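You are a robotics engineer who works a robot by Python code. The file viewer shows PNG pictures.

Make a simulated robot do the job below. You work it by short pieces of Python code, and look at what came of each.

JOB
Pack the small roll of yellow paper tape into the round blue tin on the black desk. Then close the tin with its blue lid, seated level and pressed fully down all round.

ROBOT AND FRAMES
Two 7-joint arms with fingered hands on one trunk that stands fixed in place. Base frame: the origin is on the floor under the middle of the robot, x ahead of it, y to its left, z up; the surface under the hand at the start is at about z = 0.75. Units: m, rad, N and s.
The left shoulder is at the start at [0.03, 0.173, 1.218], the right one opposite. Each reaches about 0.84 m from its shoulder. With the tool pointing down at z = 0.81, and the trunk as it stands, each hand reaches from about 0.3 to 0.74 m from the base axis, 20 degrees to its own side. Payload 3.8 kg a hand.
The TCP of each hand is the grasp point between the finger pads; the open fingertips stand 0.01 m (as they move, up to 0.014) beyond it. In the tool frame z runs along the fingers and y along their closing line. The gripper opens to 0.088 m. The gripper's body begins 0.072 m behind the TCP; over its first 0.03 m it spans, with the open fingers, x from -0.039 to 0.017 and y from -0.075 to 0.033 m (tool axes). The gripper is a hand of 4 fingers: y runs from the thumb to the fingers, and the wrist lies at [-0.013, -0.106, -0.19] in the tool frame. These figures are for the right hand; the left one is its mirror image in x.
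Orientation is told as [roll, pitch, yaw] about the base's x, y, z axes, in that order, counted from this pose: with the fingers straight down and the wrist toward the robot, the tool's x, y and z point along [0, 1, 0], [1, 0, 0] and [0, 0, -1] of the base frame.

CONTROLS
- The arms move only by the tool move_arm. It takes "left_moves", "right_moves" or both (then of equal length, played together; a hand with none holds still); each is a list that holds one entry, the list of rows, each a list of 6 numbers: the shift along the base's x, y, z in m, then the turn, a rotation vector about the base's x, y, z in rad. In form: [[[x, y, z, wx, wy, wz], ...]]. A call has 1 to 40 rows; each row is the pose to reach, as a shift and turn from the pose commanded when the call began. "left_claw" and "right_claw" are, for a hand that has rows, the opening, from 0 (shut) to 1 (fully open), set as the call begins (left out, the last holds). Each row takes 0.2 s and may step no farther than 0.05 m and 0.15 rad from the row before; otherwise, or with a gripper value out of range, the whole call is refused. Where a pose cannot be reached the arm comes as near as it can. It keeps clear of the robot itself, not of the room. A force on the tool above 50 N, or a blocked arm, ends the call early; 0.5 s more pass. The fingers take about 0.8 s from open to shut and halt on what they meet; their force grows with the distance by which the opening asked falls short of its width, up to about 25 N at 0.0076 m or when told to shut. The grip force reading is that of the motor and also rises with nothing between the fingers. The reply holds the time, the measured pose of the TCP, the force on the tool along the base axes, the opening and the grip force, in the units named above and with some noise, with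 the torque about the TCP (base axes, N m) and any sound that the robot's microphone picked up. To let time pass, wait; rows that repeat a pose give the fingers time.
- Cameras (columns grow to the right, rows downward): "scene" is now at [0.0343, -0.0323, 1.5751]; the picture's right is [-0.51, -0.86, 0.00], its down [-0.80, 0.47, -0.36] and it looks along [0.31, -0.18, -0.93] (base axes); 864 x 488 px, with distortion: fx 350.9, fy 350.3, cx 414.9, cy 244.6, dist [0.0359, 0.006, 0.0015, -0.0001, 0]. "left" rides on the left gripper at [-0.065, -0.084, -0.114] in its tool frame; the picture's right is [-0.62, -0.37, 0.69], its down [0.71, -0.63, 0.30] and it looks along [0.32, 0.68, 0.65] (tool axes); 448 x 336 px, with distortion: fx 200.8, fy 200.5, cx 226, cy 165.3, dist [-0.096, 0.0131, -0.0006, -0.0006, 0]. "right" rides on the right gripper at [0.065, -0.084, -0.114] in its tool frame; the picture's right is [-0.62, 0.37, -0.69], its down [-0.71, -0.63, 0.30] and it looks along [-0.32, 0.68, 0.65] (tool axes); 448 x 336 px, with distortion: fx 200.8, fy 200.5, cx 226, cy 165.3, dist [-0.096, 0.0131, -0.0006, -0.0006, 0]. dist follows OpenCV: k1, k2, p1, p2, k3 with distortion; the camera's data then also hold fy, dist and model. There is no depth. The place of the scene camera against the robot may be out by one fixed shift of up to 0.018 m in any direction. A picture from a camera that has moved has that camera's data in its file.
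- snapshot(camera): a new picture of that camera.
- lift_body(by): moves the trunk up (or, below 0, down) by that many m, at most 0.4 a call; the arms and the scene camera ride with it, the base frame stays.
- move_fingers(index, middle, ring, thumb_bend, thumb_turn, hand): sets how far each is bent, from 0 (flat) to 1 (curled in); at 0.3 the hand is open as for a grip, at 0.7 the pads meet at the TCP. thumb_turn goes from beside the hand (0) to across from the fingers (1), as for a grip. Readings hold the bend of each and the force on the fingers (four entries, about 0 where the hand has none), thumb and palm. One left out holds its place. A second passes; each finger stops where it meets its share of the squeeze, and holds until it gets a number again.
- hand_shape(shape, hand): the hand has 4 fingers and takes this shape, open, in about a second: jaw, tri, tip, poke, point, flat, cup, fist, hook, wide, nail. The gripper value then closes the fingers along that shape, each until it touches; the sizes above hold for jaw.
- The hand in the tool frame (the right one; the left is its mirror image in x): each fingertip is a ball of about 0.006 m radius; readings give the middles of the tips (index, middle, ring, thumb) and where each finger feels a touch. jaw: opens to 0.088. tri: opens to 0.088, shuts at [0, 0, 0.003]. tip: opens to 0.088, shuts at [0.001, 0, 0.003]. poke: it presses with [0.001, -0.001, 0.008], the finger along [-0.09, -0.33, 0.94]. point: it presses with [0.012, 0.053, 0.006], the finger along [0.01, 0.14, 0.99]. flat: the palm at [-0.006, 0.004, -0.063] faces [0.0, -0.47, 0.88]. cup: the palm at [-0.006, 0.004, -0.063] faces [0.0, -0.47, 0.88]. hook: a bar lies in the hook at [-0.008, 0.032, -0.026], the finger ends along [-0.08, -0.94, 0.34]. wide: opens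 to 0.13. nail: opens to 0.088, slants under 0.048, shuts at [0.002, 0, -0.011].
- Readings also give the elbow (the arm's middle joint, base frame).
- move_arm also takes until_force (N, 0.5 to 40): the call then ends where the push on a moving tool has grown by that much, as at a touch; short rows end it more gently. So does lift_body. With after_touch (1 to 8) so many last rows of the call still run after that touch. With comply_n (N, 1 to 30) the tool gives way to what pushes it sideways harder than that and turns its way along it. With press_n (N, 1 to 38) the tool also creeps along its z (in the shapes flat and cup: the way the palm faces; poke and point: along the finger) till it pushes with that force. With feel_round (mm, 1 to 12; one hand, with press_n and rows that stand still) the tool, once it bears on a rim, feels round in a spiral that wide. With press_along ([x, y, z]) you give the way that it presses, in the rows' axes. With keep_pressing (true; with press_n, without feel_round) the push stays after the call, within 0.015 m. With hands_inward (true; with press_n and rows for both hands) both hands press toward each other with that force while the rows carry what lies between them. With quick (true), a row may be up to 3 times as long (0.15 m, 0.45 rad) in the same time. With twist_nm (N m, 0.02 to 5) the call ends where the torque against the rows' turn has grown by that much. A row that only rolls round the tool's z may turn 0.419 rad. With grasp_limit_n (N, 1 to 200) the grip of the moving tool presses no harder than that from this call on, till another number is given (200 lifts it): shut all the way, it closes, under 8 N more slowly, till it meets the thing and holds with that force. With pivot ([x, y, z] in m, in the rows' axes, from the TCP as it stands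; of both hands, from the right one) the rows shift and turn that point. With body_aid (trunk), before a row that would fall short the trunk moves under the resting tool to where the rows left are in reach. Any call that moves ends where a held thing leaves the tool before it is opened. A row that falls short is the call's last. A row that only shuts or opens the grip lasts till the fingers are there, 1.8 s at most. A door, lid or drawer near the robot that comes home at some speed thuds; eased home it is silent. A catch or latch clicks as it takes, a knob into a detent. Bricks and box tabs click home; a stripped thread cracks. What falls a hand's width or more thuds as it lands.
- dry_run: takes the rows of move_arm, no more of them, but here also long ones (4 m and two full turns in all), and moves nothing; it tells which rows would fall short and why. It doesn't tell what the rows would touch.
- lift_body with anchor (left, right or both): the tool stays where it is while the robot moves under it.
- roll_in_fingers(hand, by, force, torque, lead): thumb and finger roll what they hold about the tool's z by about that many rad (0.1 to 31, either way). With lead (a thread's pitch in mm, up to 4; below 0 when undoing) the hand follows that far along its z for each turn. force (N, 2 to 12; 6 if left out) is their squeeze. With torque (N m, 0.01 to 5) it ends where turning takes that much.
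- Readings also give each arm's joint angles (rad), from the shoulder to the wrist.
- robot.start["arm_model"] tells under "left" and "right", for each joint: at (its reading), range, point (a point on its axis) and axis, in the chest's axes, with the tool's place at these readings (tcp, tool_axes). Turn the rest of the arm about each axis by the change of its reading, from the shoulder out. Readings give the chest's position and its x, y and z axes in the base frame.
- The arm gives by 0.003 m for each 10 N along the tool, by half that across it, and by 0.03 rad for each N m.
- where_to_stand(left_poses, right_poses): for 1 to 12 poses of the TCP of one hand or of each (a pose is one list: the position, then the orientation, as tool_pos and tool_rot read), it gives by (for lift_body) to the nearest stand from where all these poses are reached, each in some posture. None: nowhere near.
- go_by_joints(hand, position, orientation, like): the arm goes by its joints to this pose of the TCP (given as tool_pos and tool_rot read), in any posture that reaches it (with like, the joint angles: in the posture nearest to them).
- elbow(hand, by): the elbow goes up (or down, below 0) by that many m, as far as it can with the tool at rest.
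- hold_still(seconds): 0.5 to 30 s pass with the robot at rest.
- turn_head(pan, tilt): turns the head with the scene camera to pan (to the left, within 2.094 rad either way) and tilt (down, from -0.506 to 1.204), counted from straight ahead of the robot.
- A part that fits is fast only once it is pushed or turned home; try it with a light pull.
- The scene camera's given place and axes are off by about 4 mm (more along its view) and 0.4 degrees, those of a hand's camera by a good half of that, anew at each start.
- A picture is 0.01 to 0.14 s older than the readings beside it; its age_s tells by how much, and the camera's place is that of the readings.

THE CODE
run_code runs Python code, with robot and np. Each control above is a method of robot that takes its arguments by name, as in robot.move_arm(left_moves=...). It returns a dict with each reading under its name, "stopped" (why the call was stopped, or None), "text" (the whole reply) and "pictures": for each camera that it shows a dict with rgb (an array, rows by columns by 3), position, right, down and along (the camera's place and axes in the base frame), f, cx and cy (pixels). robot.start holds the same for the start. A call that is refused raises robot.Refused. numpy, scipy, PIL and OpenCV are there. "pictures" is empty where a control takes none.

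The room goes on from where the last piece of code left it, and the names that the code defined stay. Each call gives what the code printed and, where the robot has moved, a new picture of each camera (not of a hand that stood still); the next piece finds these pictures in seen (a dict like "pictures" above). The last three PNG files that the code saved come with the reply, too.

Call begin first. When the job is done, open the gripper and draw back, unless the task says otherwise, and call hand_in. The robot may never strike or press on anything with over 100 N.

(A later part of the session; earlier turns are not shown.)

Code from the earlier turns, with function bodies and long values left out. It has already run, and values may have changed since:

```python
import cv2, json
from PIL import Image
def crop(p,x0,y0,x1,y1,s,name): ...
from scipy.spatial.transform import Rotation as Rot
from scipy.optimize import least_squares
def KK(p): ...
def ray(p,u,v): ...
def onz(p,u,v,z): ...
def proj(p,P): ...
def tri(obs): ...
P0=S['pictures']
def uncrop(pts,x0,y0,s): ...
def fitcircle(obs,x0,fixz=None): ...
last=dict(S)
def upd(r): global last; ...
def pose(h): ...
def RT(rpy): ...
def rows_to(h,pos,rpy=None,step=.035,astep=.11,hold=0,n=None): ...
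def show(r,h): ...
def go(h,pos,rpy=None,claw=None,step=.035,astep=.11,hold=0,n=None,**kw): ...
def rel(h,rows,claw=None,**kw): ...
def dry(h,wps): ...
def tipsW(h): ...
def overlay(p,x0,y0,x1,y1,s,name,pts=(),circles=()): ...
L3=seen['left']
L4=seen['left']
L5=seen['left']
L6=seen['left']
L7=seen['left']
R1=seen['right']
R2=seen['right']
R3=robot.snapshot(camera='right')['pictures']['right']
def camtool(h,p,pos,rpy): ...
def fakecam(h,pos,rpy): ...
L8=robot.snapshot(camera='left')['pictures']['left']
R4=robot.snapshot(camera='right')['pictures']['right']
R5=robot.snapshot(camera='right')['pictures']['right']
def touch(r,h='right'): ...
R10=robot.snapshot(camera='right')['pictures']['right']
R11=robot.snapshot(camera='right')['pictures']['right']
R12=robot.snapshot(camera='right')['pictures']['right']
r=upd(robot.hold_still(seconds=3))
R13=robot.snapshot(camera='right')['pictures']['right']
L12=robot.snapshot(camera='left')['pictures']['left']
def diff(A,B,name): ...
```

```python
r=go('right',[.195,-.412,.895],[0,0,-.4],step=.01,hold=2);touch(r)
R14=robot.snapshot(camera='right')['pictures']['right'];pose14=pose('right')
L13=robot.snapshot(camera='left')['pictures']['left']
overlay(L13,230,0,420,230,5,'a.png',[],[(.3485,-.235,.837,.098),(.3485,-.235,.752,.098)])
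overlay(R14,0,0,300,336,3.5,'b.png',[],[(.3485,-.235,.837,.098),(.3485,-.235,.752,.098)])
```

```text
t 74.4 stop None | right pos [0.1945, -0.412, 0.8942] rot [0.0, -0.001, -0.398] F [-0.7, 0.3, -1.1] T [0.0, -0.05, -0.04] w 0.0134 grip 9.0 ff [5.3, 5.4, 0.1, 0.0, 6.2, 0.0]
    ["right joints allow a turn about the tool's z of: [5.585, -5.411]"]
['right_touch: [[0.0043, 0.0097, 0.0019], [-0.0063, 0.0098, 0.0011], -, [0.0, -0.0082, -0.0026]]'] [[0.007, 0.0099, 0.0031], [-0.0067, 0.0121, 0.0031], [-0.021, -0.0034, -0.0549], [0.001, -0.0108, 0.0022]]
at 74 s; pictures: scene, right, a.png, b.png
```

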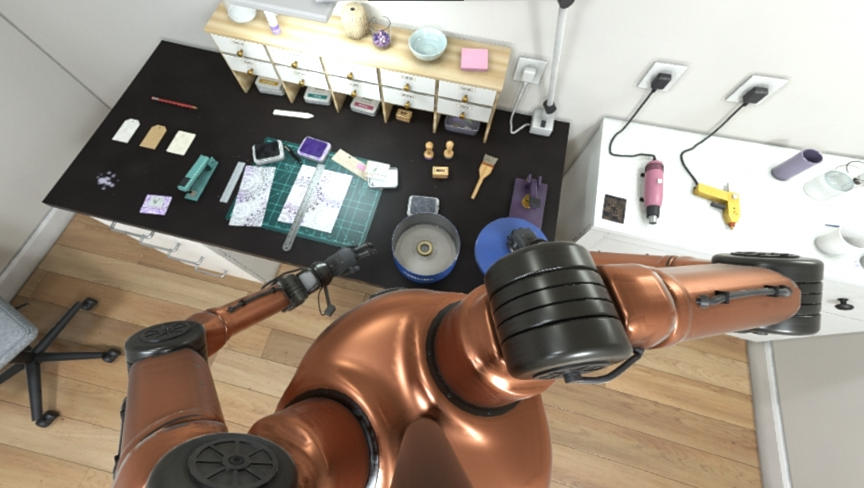

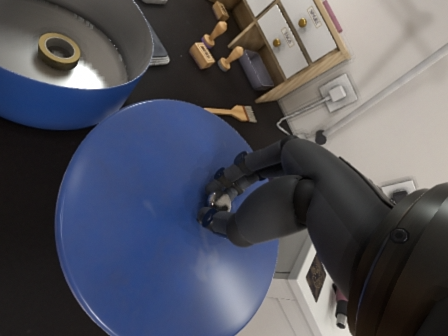

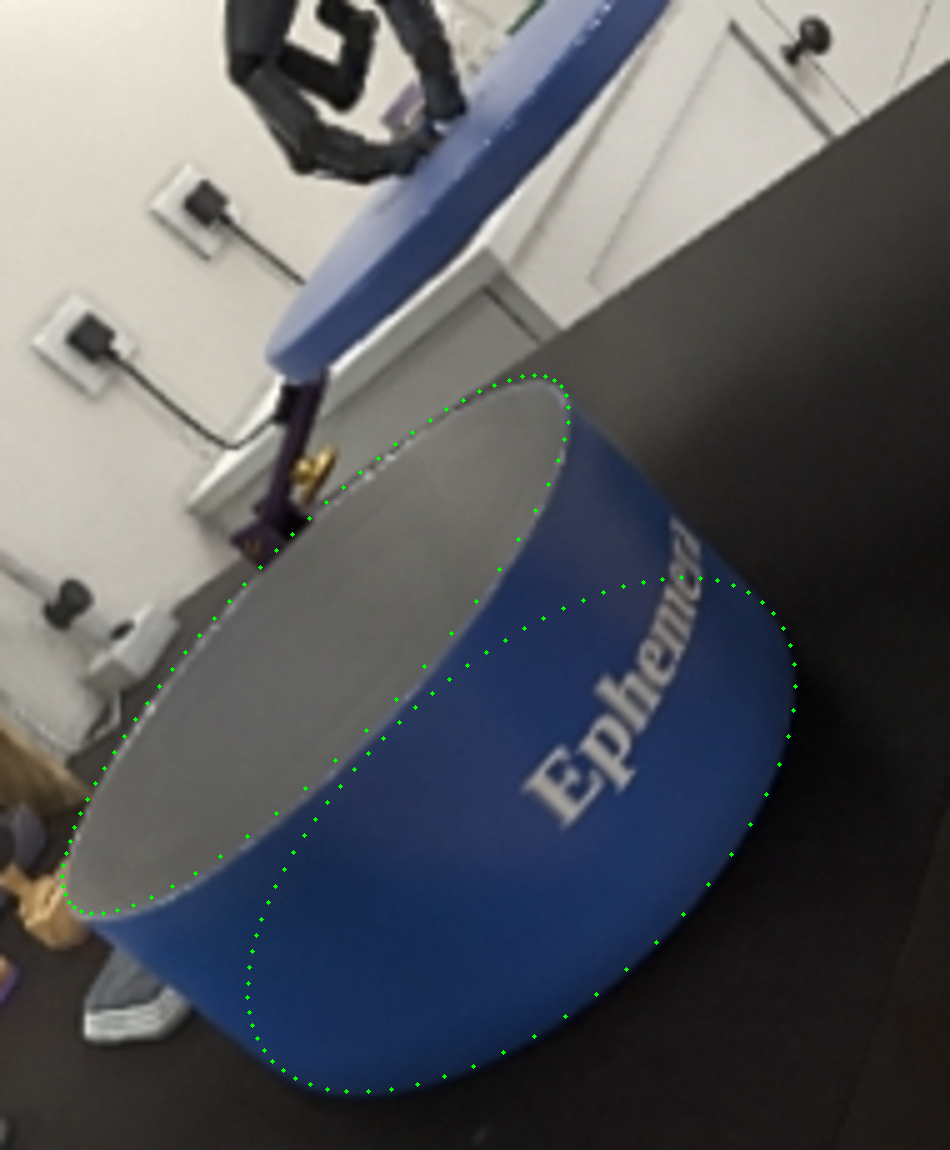

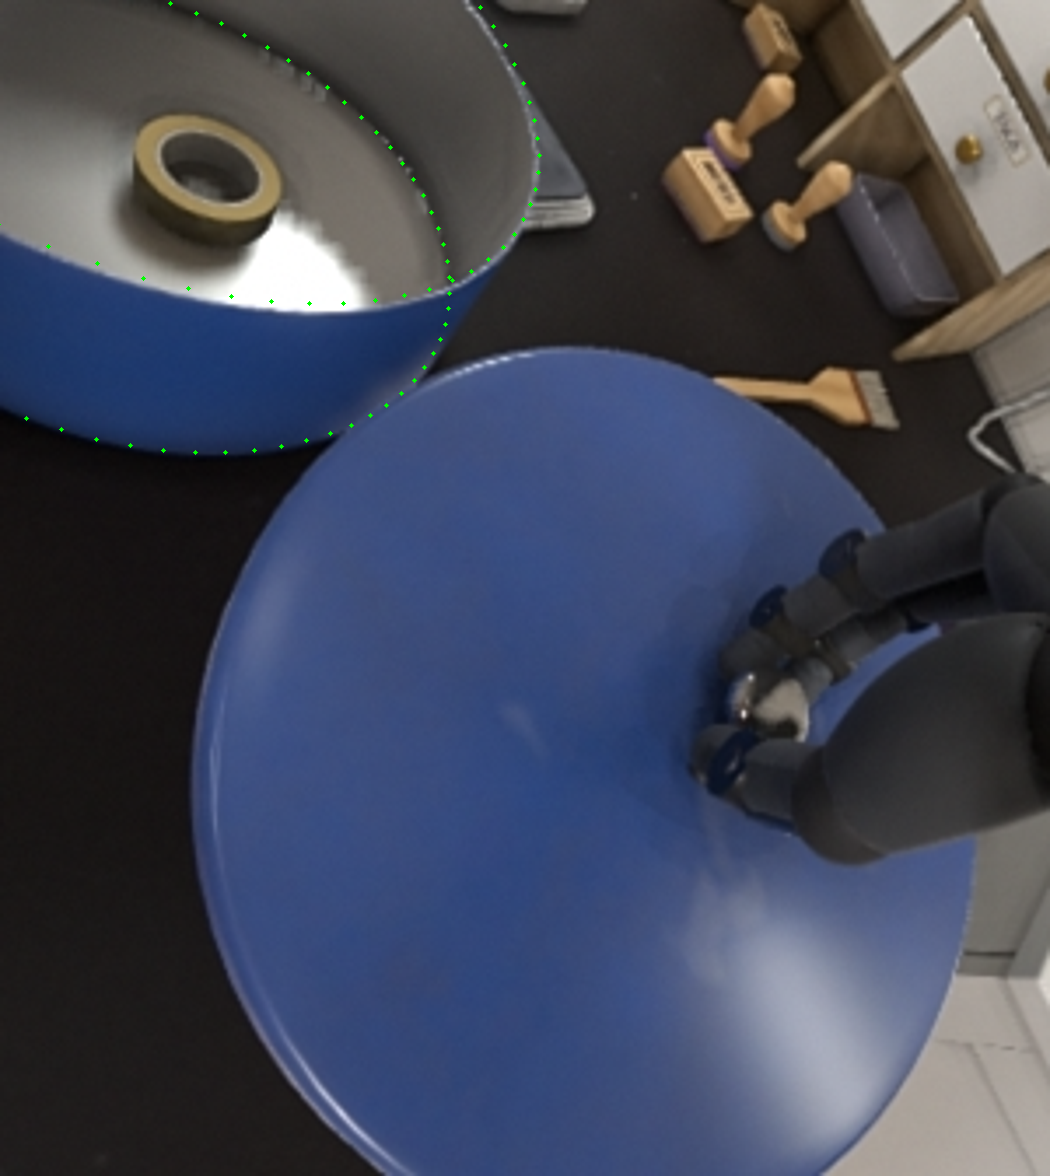

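```python
sc3=seen['scene']
r=go('right',[.3485,-.235,.893],[0,0,-.4],step=.012,hold=3);touch(r)
R15=robot.snapshot(camera='right')['pictures']['right'];pose15=pose('right')
L14=robot.snapshot(camera='left')['pictures']['left']
overlay(L14,200,30,420,230,5.5,'a.png',[],[(.3485,-.235,.835,.098)])
print(last['right_elbow'],last['right_joint angles'])
```

```text
t 79.1 stop None | right pos [0.3495, -0.2364, 0.8931] rot [0.0, -0.001, -0.398] F [-0.6, 0.3, -1.1] T [0.03, -0.02, 0.0] w 0.0108 grip 8.8 ff [4.2, 5.4, 0.1, 0.0, 7.8, 0.0]
    ["right joints allow a turn about the tool's z of: [5.411, -6.109]"]
['right_touch: [[0.0053, 0.0096, 0.0007], [-0.0068, 0.0097, 0.002], -, [0.0004, -0.0081, -0.001]]'] [[0.007, 0.0105, 0.0029], [-0.0085, 0.0118, 0.0019], [-0.021, -0.0034, -0.0549], [0.001, -0.0108, 0.0022]]
[0.0778, -0.4176, 1.2078] [1.497, 1.84, 0.689, 1.983, -0.084, -1.176, -1.525]
at 79 s; pictures: scene, right, a.png
```

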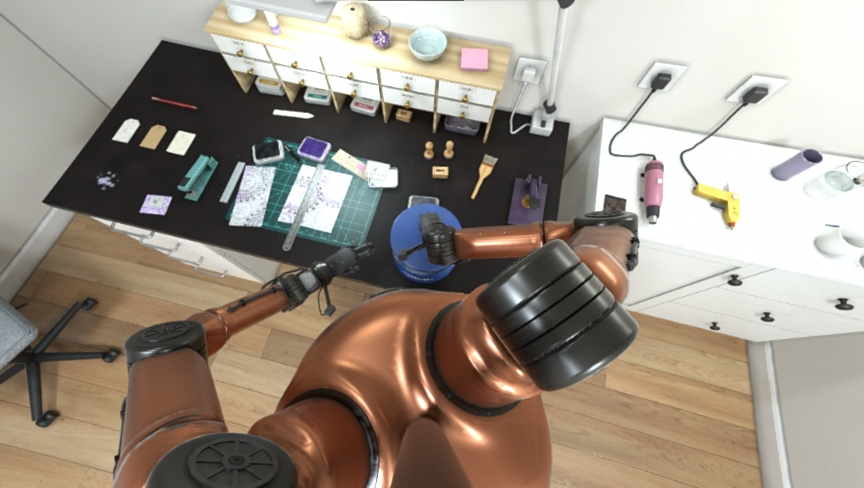

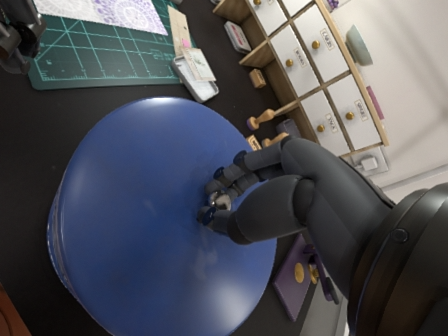

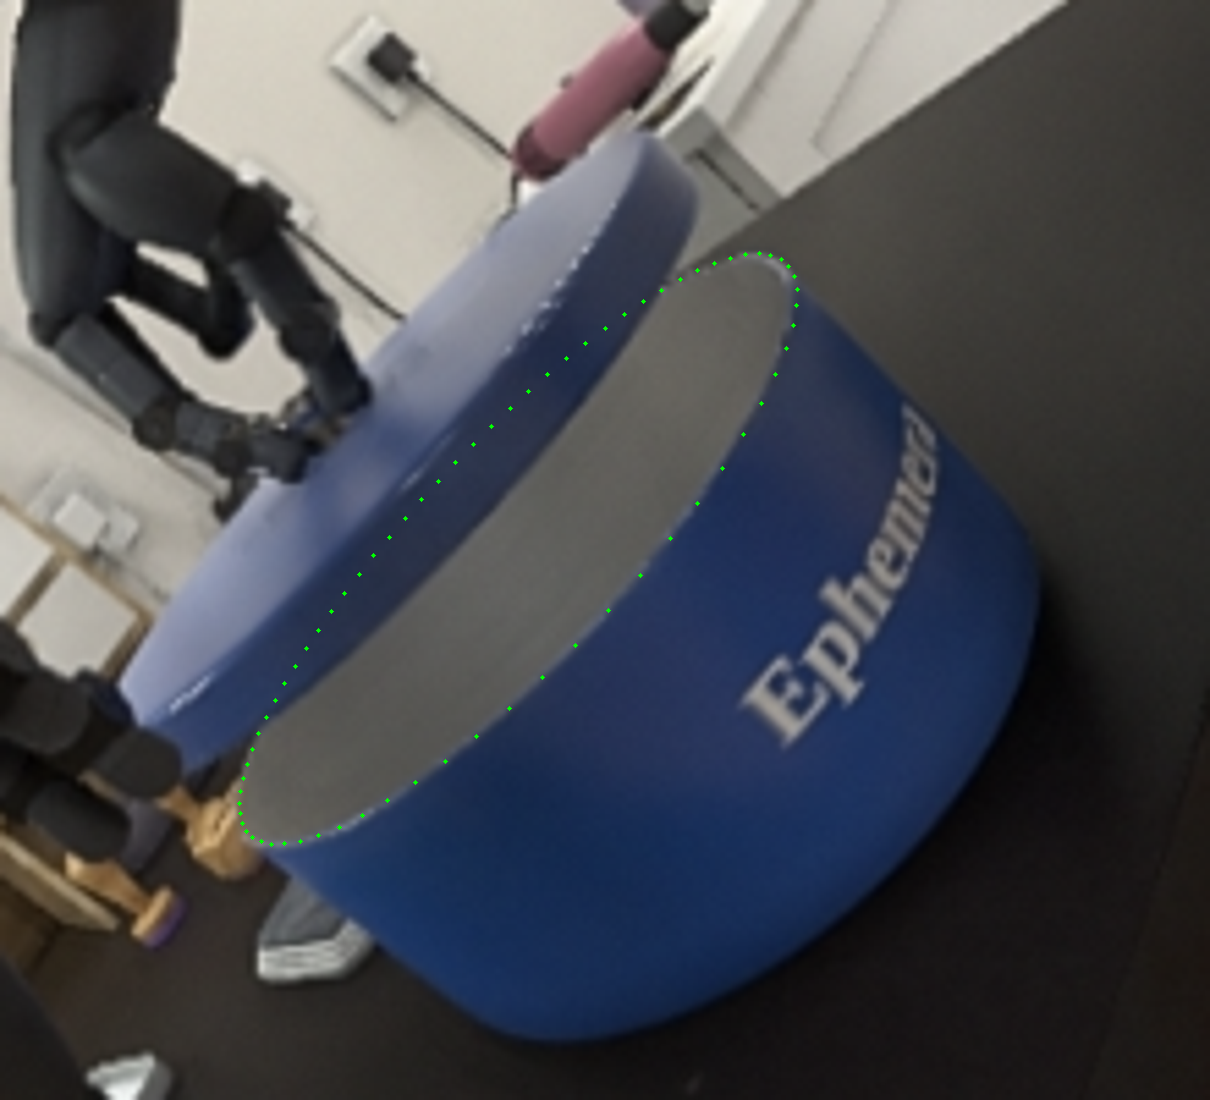

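```python
from scipy import ndimage as ndi
AA=np.linspace(0,2*np.pi,180,endpoint=False)
def ring(c,M,rad,h): return np.array(c)+np.c_[rad*np.cos(AA),rad*np.sin(AA),h+0*AA]@M.T
def lidpts(x,sh):
    M=Rot.from_rotvec([x[3],x[4],0]).as_matrix();R_,h=sh
    return np.vstack([ring(x[:3],M,R_,0),ring(x[:3],M,R_,h-.0015),ring(x[:3],M,R_-.0015,h),ring(x[:3],M,R_*.5,h+.002),ring(x[:3],M,.02,h+.003)])
def hull(p,P):
    q=proj(p,P).astype(np.float32);return cv2.convexHull(q)
def sdist(H,pts): return np.array([cv2.pointPolygonTest(H,(float(u),float(v)),True) for u,v in pts])
def edges(p,H,w=4,minc=12,keep=None):
    im=p['rgb'].astype(float);bl=im[...,2]-.5*(im[...,0]+im[...,1])
    Hh=H[:,0,:].astype(float);Hh=np.vstack([Hh,Hh[:1]]);s=np.r_[0,np.cumsum(np.linalg.norm(np.diff(Hh,axis=0),axis=1))]
    t=np.arange(0,s[-1],3.);Q=np.c_[np.interp(t,s,Hh[:,0]),np.interp(t,s,Hh[:,1])];c=Q.mean(0);out=[]
    for i,q in enumerate(Q):
        tg=Q[(i+1)%len(Q)]-Q[i-1];n=np.array([tg[1],-tg[0]]);n/=np.linalg.norm(n)
        if n@(q-c)<0:n=-n
        k=np.arange(-w-2,w+2.01,.1);L=q+k[:,None]*n
        if L.min()<0 or L[:,0].max()>im.shape[1]-1 or L[:,1].max()>im.shape[0]-1: continue
        if keep is not None and not keep(q): continue
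        v=ndi.map_coordinates(bl,[L[:,1],L[:,0]],order=3,mode='nearest')
        g=-ndi.gaussian_filter1d(v,6,order=1)[20:-20];j=g.argmax()
        if j in(0,len(g)-1): continue
        j+=20
        if v[j-18]-v[j+18]<minc or v[j+19]>12: continue
        out.append(L[j])
    return np.array(out).reshape(-1,2)
def drawfit(p,H,E,box,s,name):
    x0,y0,x1,y1=box
    im=np.array(Image.fromarray(p['rgb']).crop(box).resize((int((x1-x0)*s),int((y1-y0)*s)),Image.BICUBIC))
    f=lambda q:(int(round((q[0]-x0+.5)*s-.5)),int(round((q[1]-y0+.5)*s-.5)))
    cv2.polylines(im,[np.array([f(q) for q in H[:,0,:]])],True,(0,255,0),1)
    for q in E: cv2.circle(im,f(q),2,(255,0,0),-1)
    Image.fromarray(im).save(name)
# shape from the views of the lid lying on the desk
views=[R2,R3,R4,R5,L7,L8]
x=np.array([.1885,-.4185,.752,0,0]);sh=np.array([.1005,.015])
for it in range(3):
    Es=[edges(p,hull(p,lidpts(x,sh)),w=4 if it==0 else 2.5) for p in views]
    f=lambda y:np.concatenate([sdist(hull(p,lidpts(np.r_[y[:3],0,0],y[3:])),E) for p,E in zip(views,Es)])
    o=least_squares(f,np.r_[x[:3],sh],loss='soft_l1',f_scale=.5,diff_step=None,x_scale=.001,jac=lambda y:np.array([(f(y+d)-f(y-d))/4e-4 for d in np.eye(5)*2e-4]).T)
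    x[:3]=o.x[:3];sh=o.x[3:];print(o.x,[len(E) for E in Es],np.median(abs(o.fun)))
drawfit(R5,hull(R5,lidpts(x,sh)),Es[3],(30,80,290,336),4,'a.png')
drawfit(L8,hull(L8,lidpts(x,sh)),Es[5],(320,15,430,110),8,'b.png')
```

```text
[ 0.1887 -0.4178  0.7493  0.0997  0.0162] [160, 169, 125, 159, 79, 62] 0.3697506572646868
[ 0.1889 -0.4178  0.7494  0.0999  0.0156] [156, 175, 100, 178, 74, 61] 0.4287449463470487
[ 0.1889 -0.4178  0.7494  0.0999  0.0155] [156, 175, 97, 178, 74, 61] 0.41579422017911133
at 79 s; pictures: a.png, b.png
```

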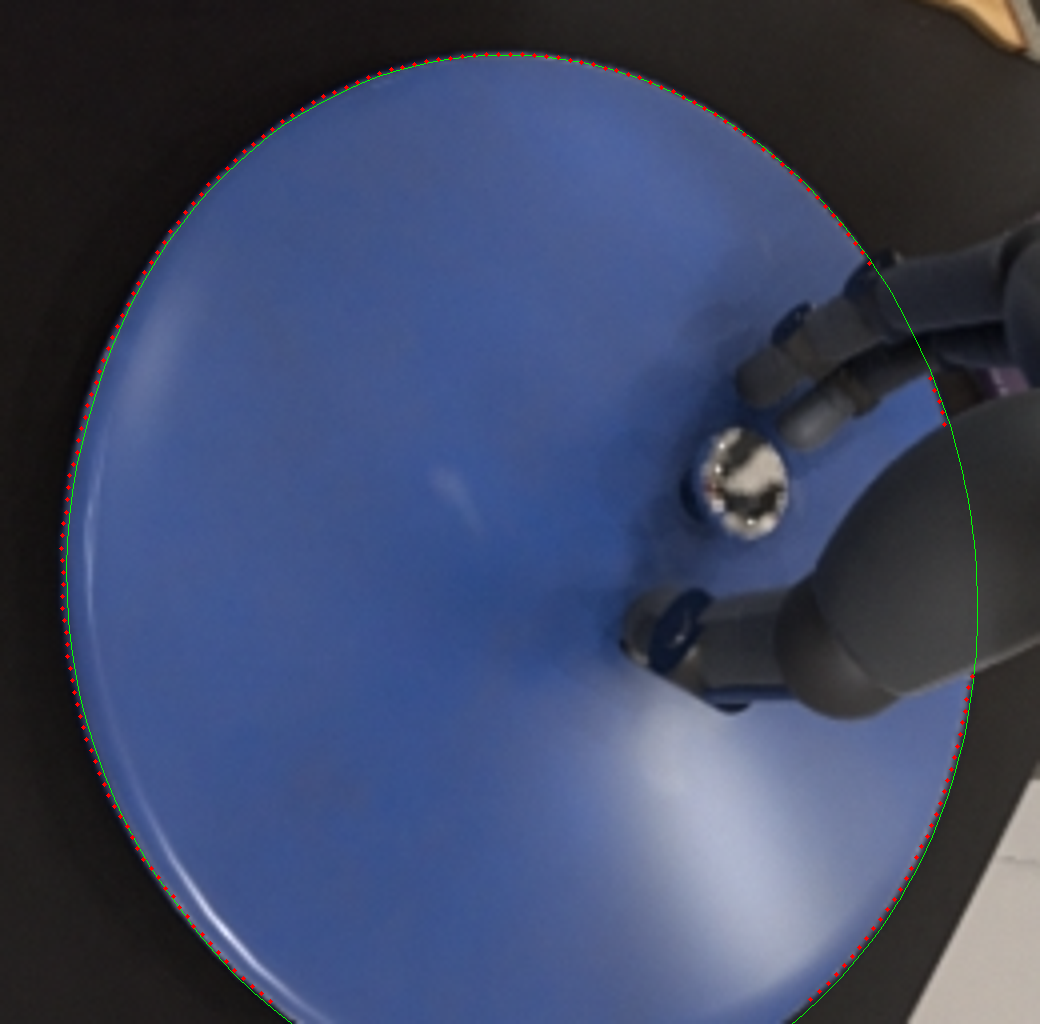

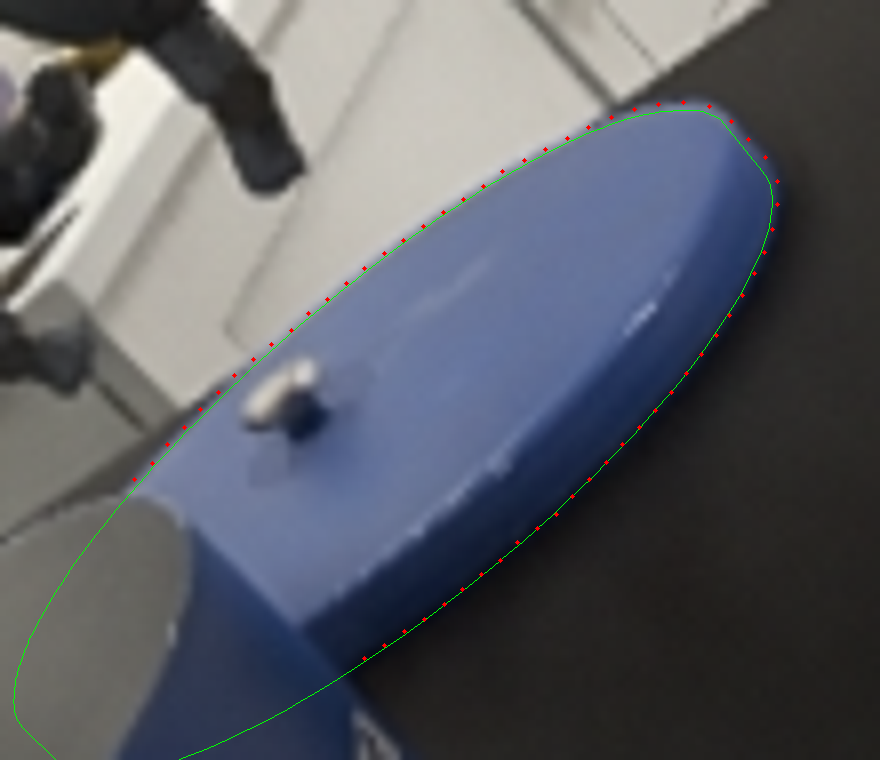

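```python
def numjac(f,n,h): return lambda y:np.array([(f(y+d)-f(y-d))/(2*d.sum()) for d in np.diag(h)]).T
def fitlid(views,x,keeps=None,its=3):
    x=np.array(x,float);keeps=keeps or [None]*len(views)
    for it in range(its):
        Es=[edges(p,hull(p,lidpts(x,sh)),w=5 if it==0 else 2.5,keep=k) for p,k in zip(views,keeps)]
        f=lambda y:np.concatenate([sdist(hull(p,lidpts(y,sh)),E) for p,E in zip(views,Es)])
        o=least_squares(f,x,loss='soft_l1',f_scale=.5,x_scale=[.001]*3+[.01]*2,jac=numjac(f,5,[2e-4]*3+[2e-3]*2));x=o.x
    print('lid',x,[len(E) for E in Es],np.median(abs(o.fun)));return x,Es
xl,Es=fitlid([R15,L14],[.3485,-.2365,.861,0,0],[lambda q:not(q[0]<75 and 170<q[1]<300),None])
drawfit(R15,hull(R15,lidpts(xl,sh)),Es[0],(30,80,290,336),4,'a.png')
drawfit(L14,hull(L14,lidpts(xl,sh)),Es[1],(200,30,420,230),5,'b.png')
# tin: bright rim line in many views
def rimpts(p,c,w=3):
    g=p['rgb'].astype(float).mean(2);Q=proj(p,ring(c[:3],np.eye(3),c[3],0));out=[]
    bl=p['rgb'][...,2].astype(float)-.5*(p['rgb'][...,0].astype(float)+p['rgb'][...,1])
    for i,q in enumerate(Q):
        tg=Q[(i+1)%len(Q)]-Q[i-1];n=np.array([tg[1],-tg[0]]);n/=np.linalg.norm(n)
        k=np.arange(-w-2,w+2.01,.1);L=q+k[:,None]*n
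        if L.min()<0 or L[:,0].max()>g.shape[1]-1 or L[:,1].max()>g.shape[0]-1: continue
        v=ndi.map_coordinates(g,[L[:,1],L[:,0]],order=3,mode='nearest')
        s=v[20:-20]-np.maximum(v[:-40],v[40:]);j=s.argmax()
        if s[j]>12 and 0<j<len(s)-1:
            jj=j+20-8+v[j+12:j+29].argmax();out.append(L[jj])
    return np.array(out).reshape(-1,2)
def pdist(p,c,E):
    return sdist(hull(p,ring(c[:3],np.eye(3),c[3],0)),E)
TV=dict(L3=L3,L4=L4,L5=L5,L6=L6,L7=L7,L13=L13,R2=R2,R14=R14,R1=R1,R3=R3,R0=P0['right'])
c=np.array([.3485,-.235,.835,.098])
for names in (list(TV),[n for n in TV if n[0]=='L'],[n for n in TV if n[0]=='R']):
    Er={n:rimpts(TV[n],c) for n in names}
    f=lambda y:np.concatenate([pdist(TV[n],y,Er[n]) for n in names if len(Er[n])])
    o=least_squares(f,c,loss='cauchy',f_scale=.5,x_scale=.001,jac=numjac(f,4,[2e-4]*4));print(o.x,np.median(abs(o.fun)),{n:len(e) for n,e in Er.items()})
```

```text
lid [ 0.3506 -0.239   0.8637  0.0035 -0.0133] [134, 91] 0.26838849102945533
[ 0.3495 -0.2347  0.8348  0.098 ] 0.4974767201848292 {'L3': 135, 'L4': 87, 'L5': 136, 'L6': 88, 'L7': 110, 'L13': 97, 'R2': 50, 'R14': 52, 'R1': 36, 'R3': 35, 'R0': 39}
[ 0.3493 -0.2344  0.8355  0.0977] 0.4031180008803308 {'L3': 135, 'L4': 87, 'L5': 136, 'L6': 88, 'L7': 110, 'L13': 97}
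[ 0.3501 -0.238   0.8322  0.0963] 0.29543803353721293 {'R2': 50, 'R14': 52, 'R1': 36, 'R3': 35, 'R0': 39}
at 79 s; pictures: a.png, b.png
```

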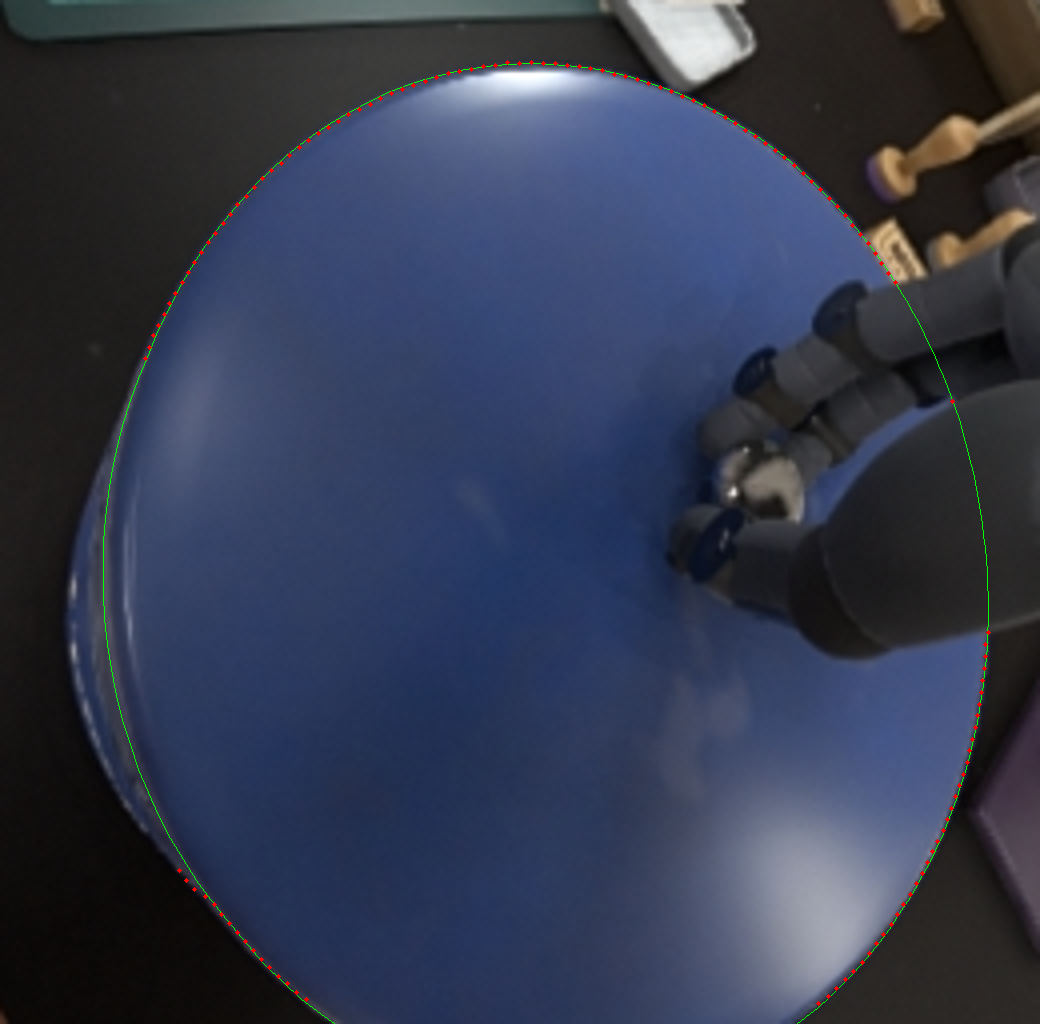

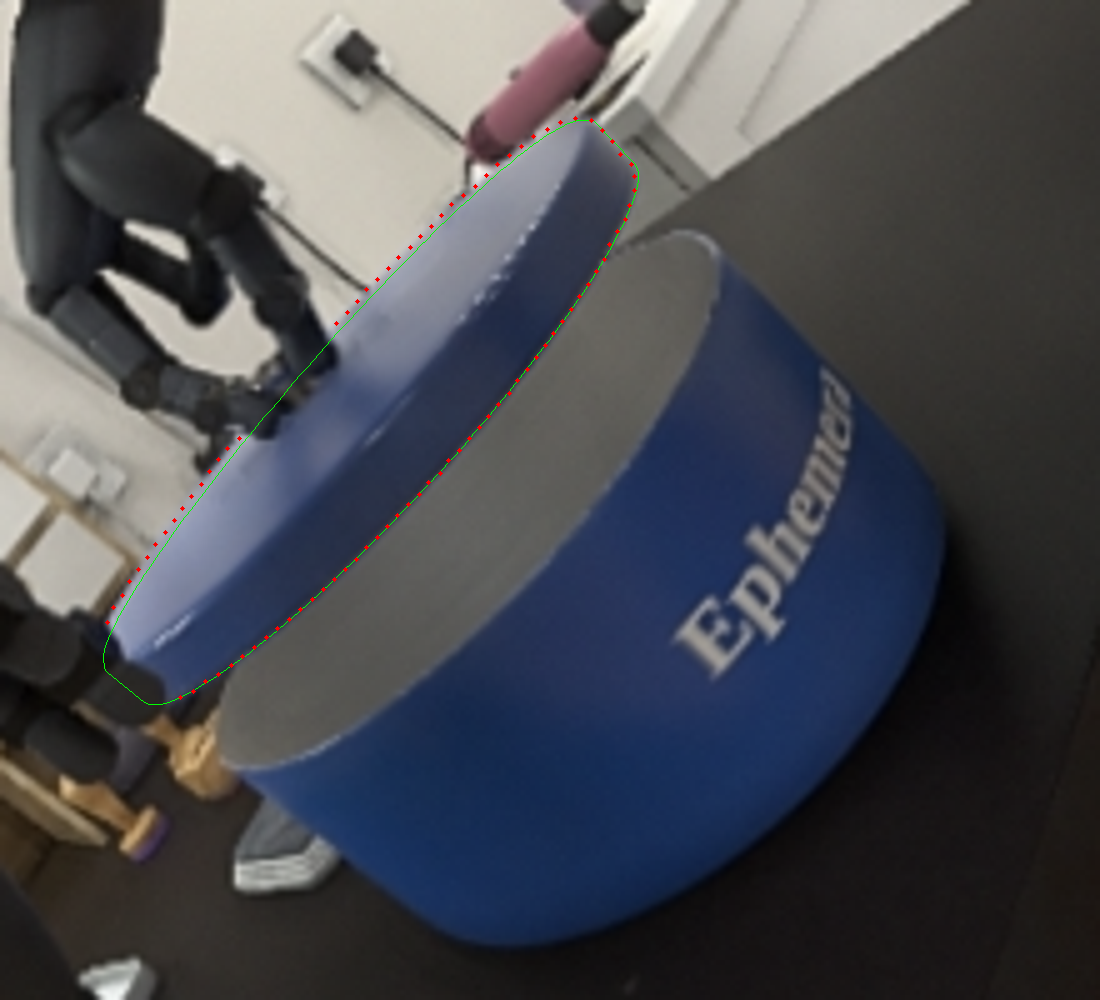

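```python
for nm in ('L','R'):
    names=[n for n in TV if n[0]==nm];Er={n:rimpts(TV[n],c) for n in names}
    f=lambda y:np.concatenate([pdist(TV[n],np.r_[y,.0976],Er[n]) for n in names if len(Er[n])])
    o=least_squares(f,c[:3],loss='cauchy',f_scale=.5,x_scale=.001,jac=numjac(f,3,[2e-4]*3));print(nm,o.x,np.median(abs(o.fun)))
tgt=np.array([-.0007,.0032,-.023,-.003,.013,0])
r=rel('right',[tgt*(i+1)/6 for i in range(6)]+[tgt]*3);touch(r)
R16=robot.snapshot(camera='right')['pictures']['right'];pose16=pose('right')
L15=robot.snapshot(camera='left')['pictures']['left']
xl,Es=fitlid([R16,L15],[.3495,-.236,.841,0,0],[lambda q:not(q[0]<75 and 170<q[1]<300),None])
drawfit(R16,hull(R16,lidpts(xl,sh)),Es[0],(30,150,130,320),6,'a.png')
overlay(L15,220,50,400,220,6.5,'b.png',[],[(.3495,-.2347,.835,.098)])
```

```text
L [ 0.3492 -0.2345  0.8356] 0.4127724025051191
R [ 0.349  -0.2366  0.833 ] 0.279661174081806
t 81.0 stop None | right pos [0.347, -0.2326, 0.871] rot [-0.006, 0.011, -0.397] F [0.9, -0.4, -1.5] T [0.01, 0.03, 0.01] w 0.0108 grip 9.0 ff [4.2, 5.4, 0.0, 0.0, 7.9, 0.1]
    ["right joints allow a turn about the tool's z of: [5.411, -6.109]"]
['right_touch: [[0.006, 0.01, 0.0009], [-0.0066, 0.0095, 0.0029], -, [0.0004, -0.0083, -0.0012]]'] [[0.007, 0.0105, 0.0029], [-0.0085, 0.0118, 0.0019], [-0.021, -0.0034, -0.0549], [0.001, -0.0108, 0.0022]]
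lid [ 0.3482 -0.237   0.8416 -0.0029 -0.0026] [134, 103] 0.2985919130499056
at 81 s; pictures: scene, right, a.png, b.png
```

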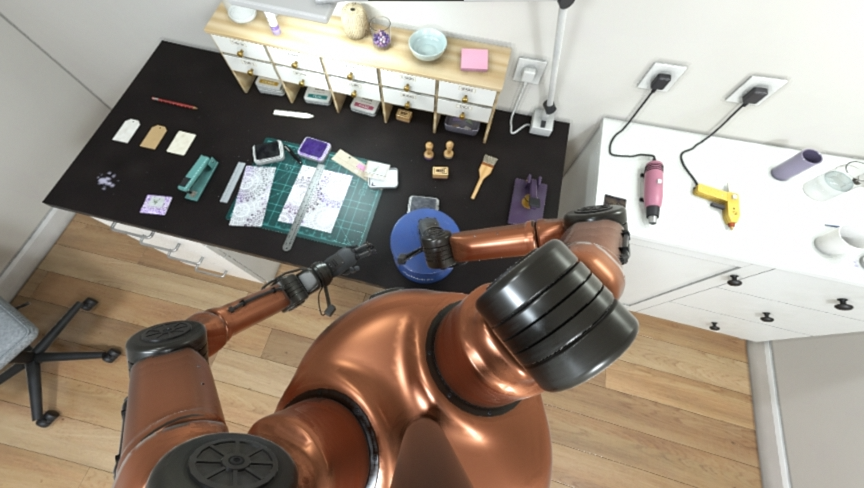

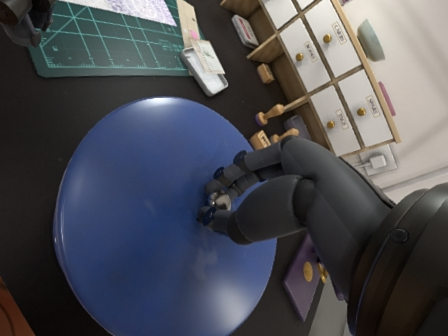

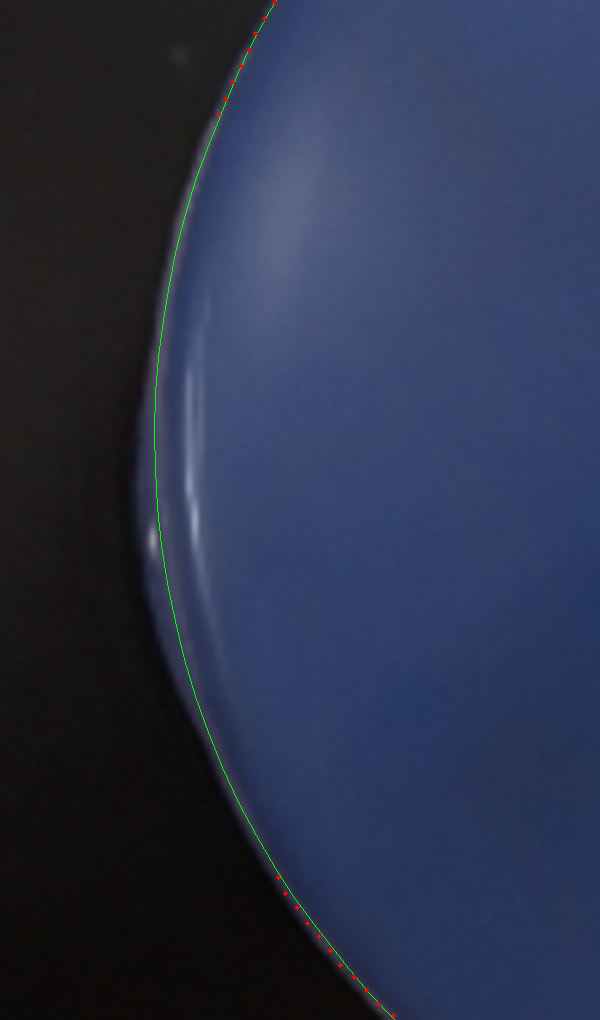

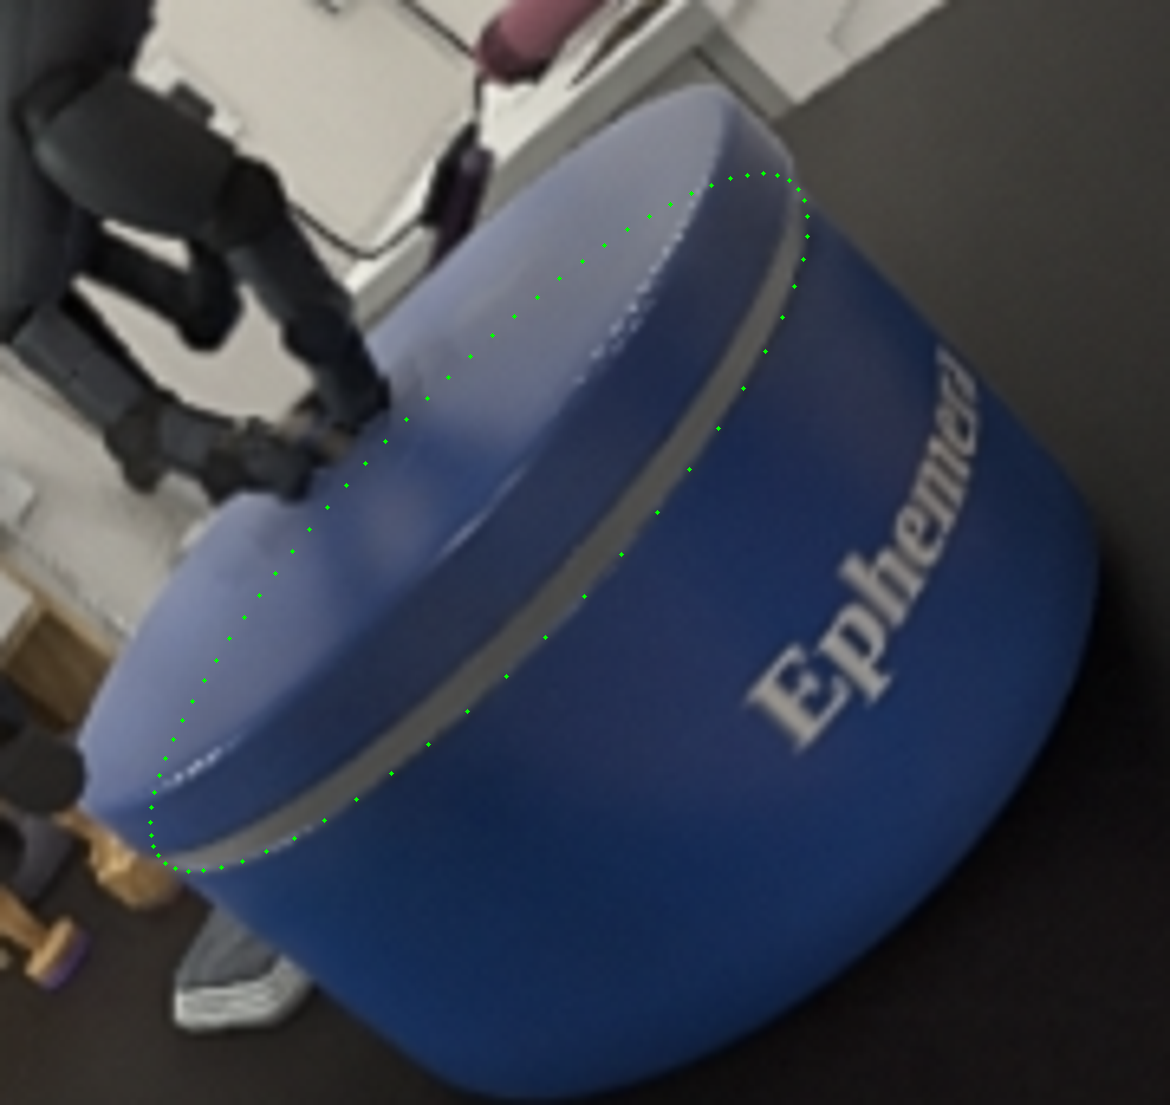

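```python
def upright(p,C,W=.26,Hh=.14,s=5000):
    # virtual vertical plane through C, facing the camera
    C=np.array(C);d=C-p['position'];d[2]=0;d/=np.linalg.norm(d);rt=np.array([d[1],-d[0],0])
    u=(np.arange(int(W*s))-W*s/2)/s;v=(Hh*s*.4-np.arange(int(Hh*s)))/s
    U,V=np.meshgrid(u,v);P=C+U[...,None]*rt+V[...,None]*np.array([0,0,1.])
    q=proj(p,P.reshape(-1,3)).reshape(*U.shape,2).astype(np.float32)
    return cv2.remap(p['rgb'],q[...,0],q[...,1],cv2.INTER_CUBIC),rt
def bright(im,g=.7): return (255*(im/255.)**g).astype(np.uint8)
TC=[.3492,-.235,.835]
def sides(im,rows,s=5000):
    bl=im[...,2].astype(float)-.5*(im[...,0].astype(float)+im[...,1]);W=im.shape[1]
    for a,b in rows:
        g=ndi.gaussian_filter1d(bl[a:b].mean(0),4,order=1)
        l=g[:W//5].argmax();rr_=W-W//5+g[W-W//5:].argmin()
        print((a,b),'left',(l-W/2)/s,'right',(rr_-W/2)/s,'mid',round((l+rr_-W)/2/s,4))
im,rt=upright(L15,TC);print(rt);Image.fromarray(bright(im)).save('a.png')
sides(im,[(205,250),(330,380),(380,450),(450,550)])
```

```text
[-0.983  -0.1834  0.    ]
(205, 250) left -0.1068 right 0.1066 mid -0.0001
(330, 380) left -0.1056 right 0.1038 mid -0.0009
(380, 450) left -0.1048 right 0.1036 mid -0.0006
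(450, 550) left -0.1044 right 0.1036 mid -0.0004
at 81 s; pictures: a.png
```

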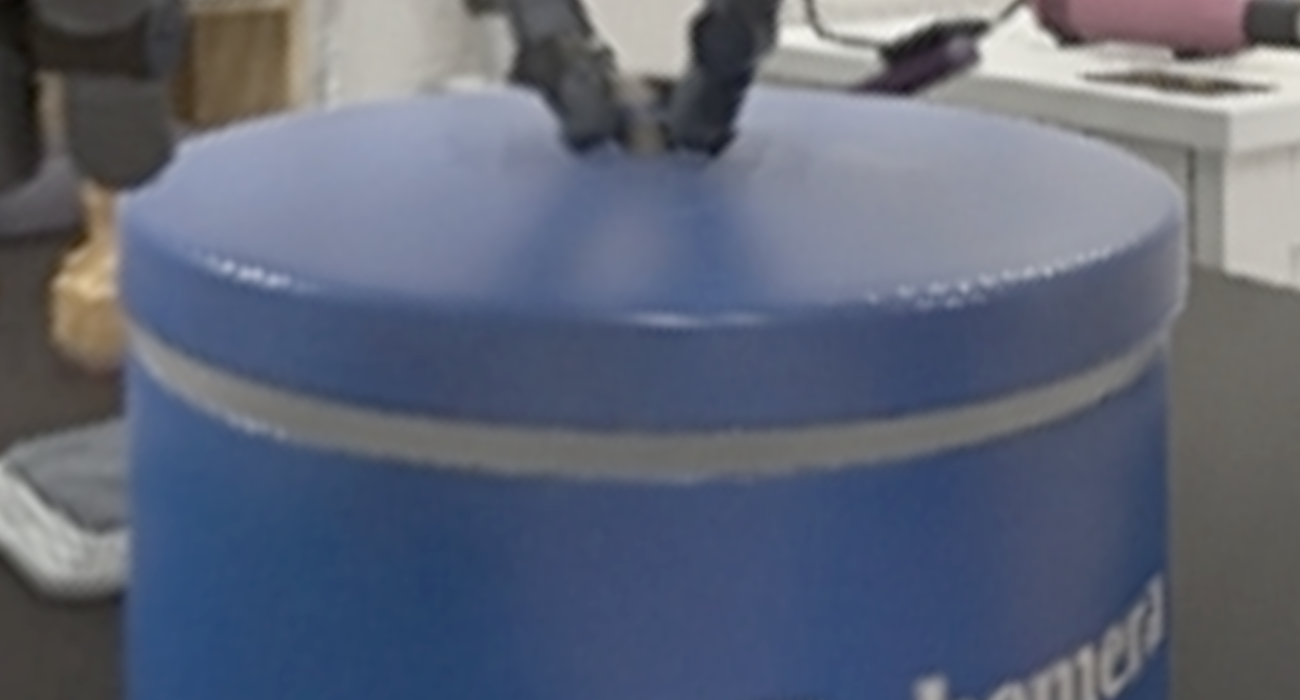

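```python
r=rel('right',[[.0008,.001,-.001]]*3)
r=rel('right',[[0,0,-.001*i] for i in range(1,23)],until_force=3);touch(r)
def look(name='a.png'):
    global RR,LL,xl
    RR=robot.snapshot(camera='right')['pictures']['right'];LL=robot.snapshot(camera='left')['pictures']['left']
    p,o=pose('right')
    im,rt=upright(LL,TC);Image.fromarray(bright(im)).save(name);return im
im=look()
p,o=pose('right')
xl,Es=fitlid([RR,LL],[.349,-.236,p[2]-.0294,0,0],[lambda q:not(q[0]<75 and 170<q[1]<300),None])
```

```text
t 81.7 stop None | right pos [0.3488, -0.2315, 0.8697] rot [-0.006, 0.011, -0.397] F [-0.2, -0.8, -1.0] T [-0.01, -0.02, 0.0] w 0.0115 grip 9.2 ff [5.8, 6.7, 0.0, 0.0, 7.6, 0.0]
    ["right joints allow a turn about the tool's z of: [5.411, -6.109]"]
t 85.5 stop stopped in row 16 (right hand): the force on the tool changed by as much as was asked; the commanded pose now lies on the row's line, as far along as the tool got | right pos [0.3495, -0.2309, 0.8564] rot [-0.007, 0.01, -0.398] F [0.4, 0.8, -0.9] T [-0.05, 0.02, 0.02] w 0.0117 grip 8.9 ff [5.5, 8.7, 0.1, 0.0, 7.9, 0.1]
    ["right joints allow a turn about the tool's z of: [5.411, -4.538]", "stopped in row 16 (right hand): the force on the tool changed by as much as was asked; the commanded pose now lies on the row's line, as far along as the tool got"]
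['right_touch: [[0.006, 0.0099, 0.0023], [-0.0071, 0.0092, 0.0016], -, [0.0005, -0.0087, -0.0019]]'] [[0.007, 0.0105, 0.0029], [-0.0067, 0.0123, 0.0015], [-0.021, -0.0034, -0.0549], [0.0003, -0.0104, 0.0026]]
lid [ 0.3504 -0.2364  0.8272 -0.0703  0.0082] [131, 59] 0.2998477605836942
at 85 s; pictures: scene, right, a.png
```

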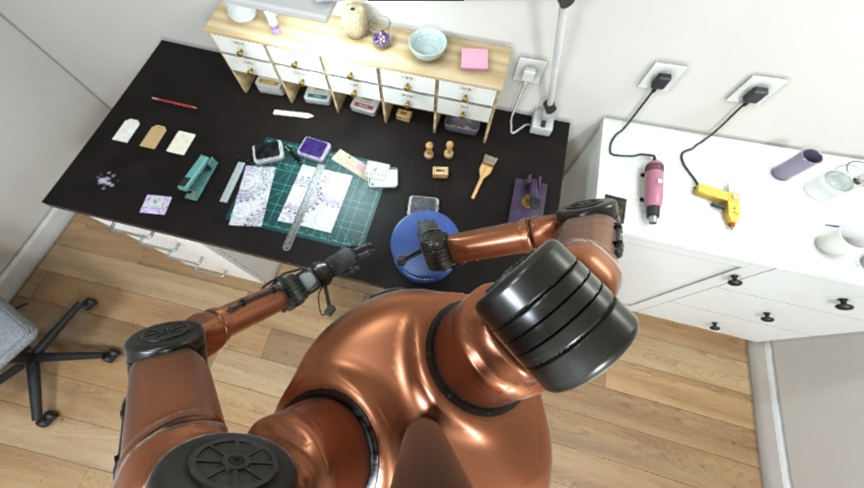

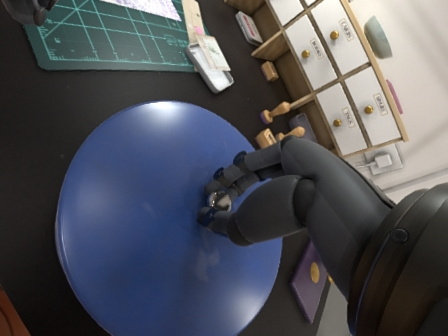

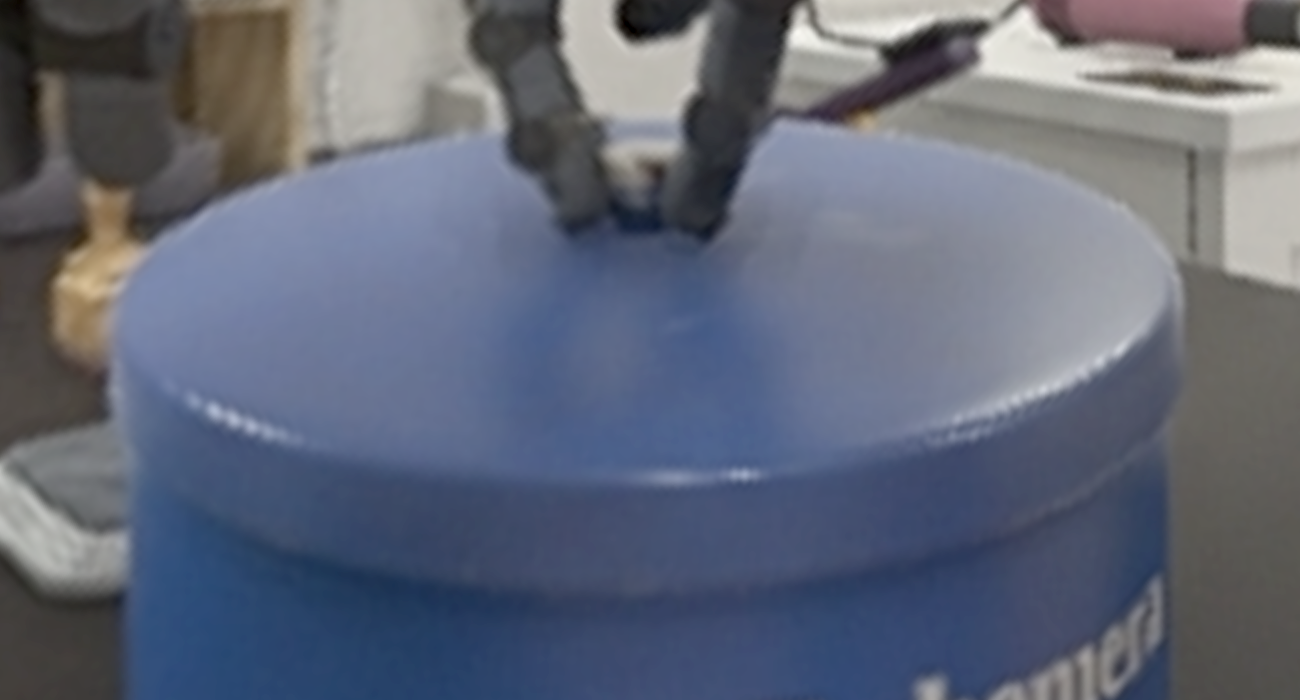

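```python
r=rel('right',[[0,0,.002*i] for i in range(1,10)]+[[0,0,.018]]*3);touch(r)
im=look()
p,o=pose('right')
KEEP=[lambda q:not(q[0]<75 and 170<q[1]<300),None]
xl,Es=fitlid([RR,LL],[.349,-.236,p[2]-.0294,-.03,0],KEEP,its=4)
sides(im,[(380,450),(450,550)])
```

```text
t 87.9 stop None | right pos [0.3483, -0.2316, 0.8736] rot [-0.007, 0.01, -0.398] F [-0.4, -0.4, -1.7] T [0.01, 0.01, -0.02] w 0.0117 grip 8.9 ff [6.4, 8.3, 0.0, 0.1, 7.6, 0.0]
    ["right joints allow a turn about the tool's z of: [5.411, -6.109]"]
['right_touch: [[0.005, 0.0102, 0.0031], [-0.0073, 0.0101, 0.0018], -, [-0.0006, -0.0088, -0.0011]]'] [[0.007, 0.0105, 0.0029], [-0.0067, 0.0123, 0.0015], [-0.021, -0.0034, -0.0549], [0.0003, -0.0104, 0.0026]]
lid [ 0.3486 -0.2374  0.8453 -0.0588  0.0169] [132, 101] 0.20012977728774148
(380, 450) left -0.105 right 0.1034 mid -0.0008
(450, 550) left -0.1046 right 0.1034 mid -0.0006
at 88 s; pictures: scene, right, a.png
```

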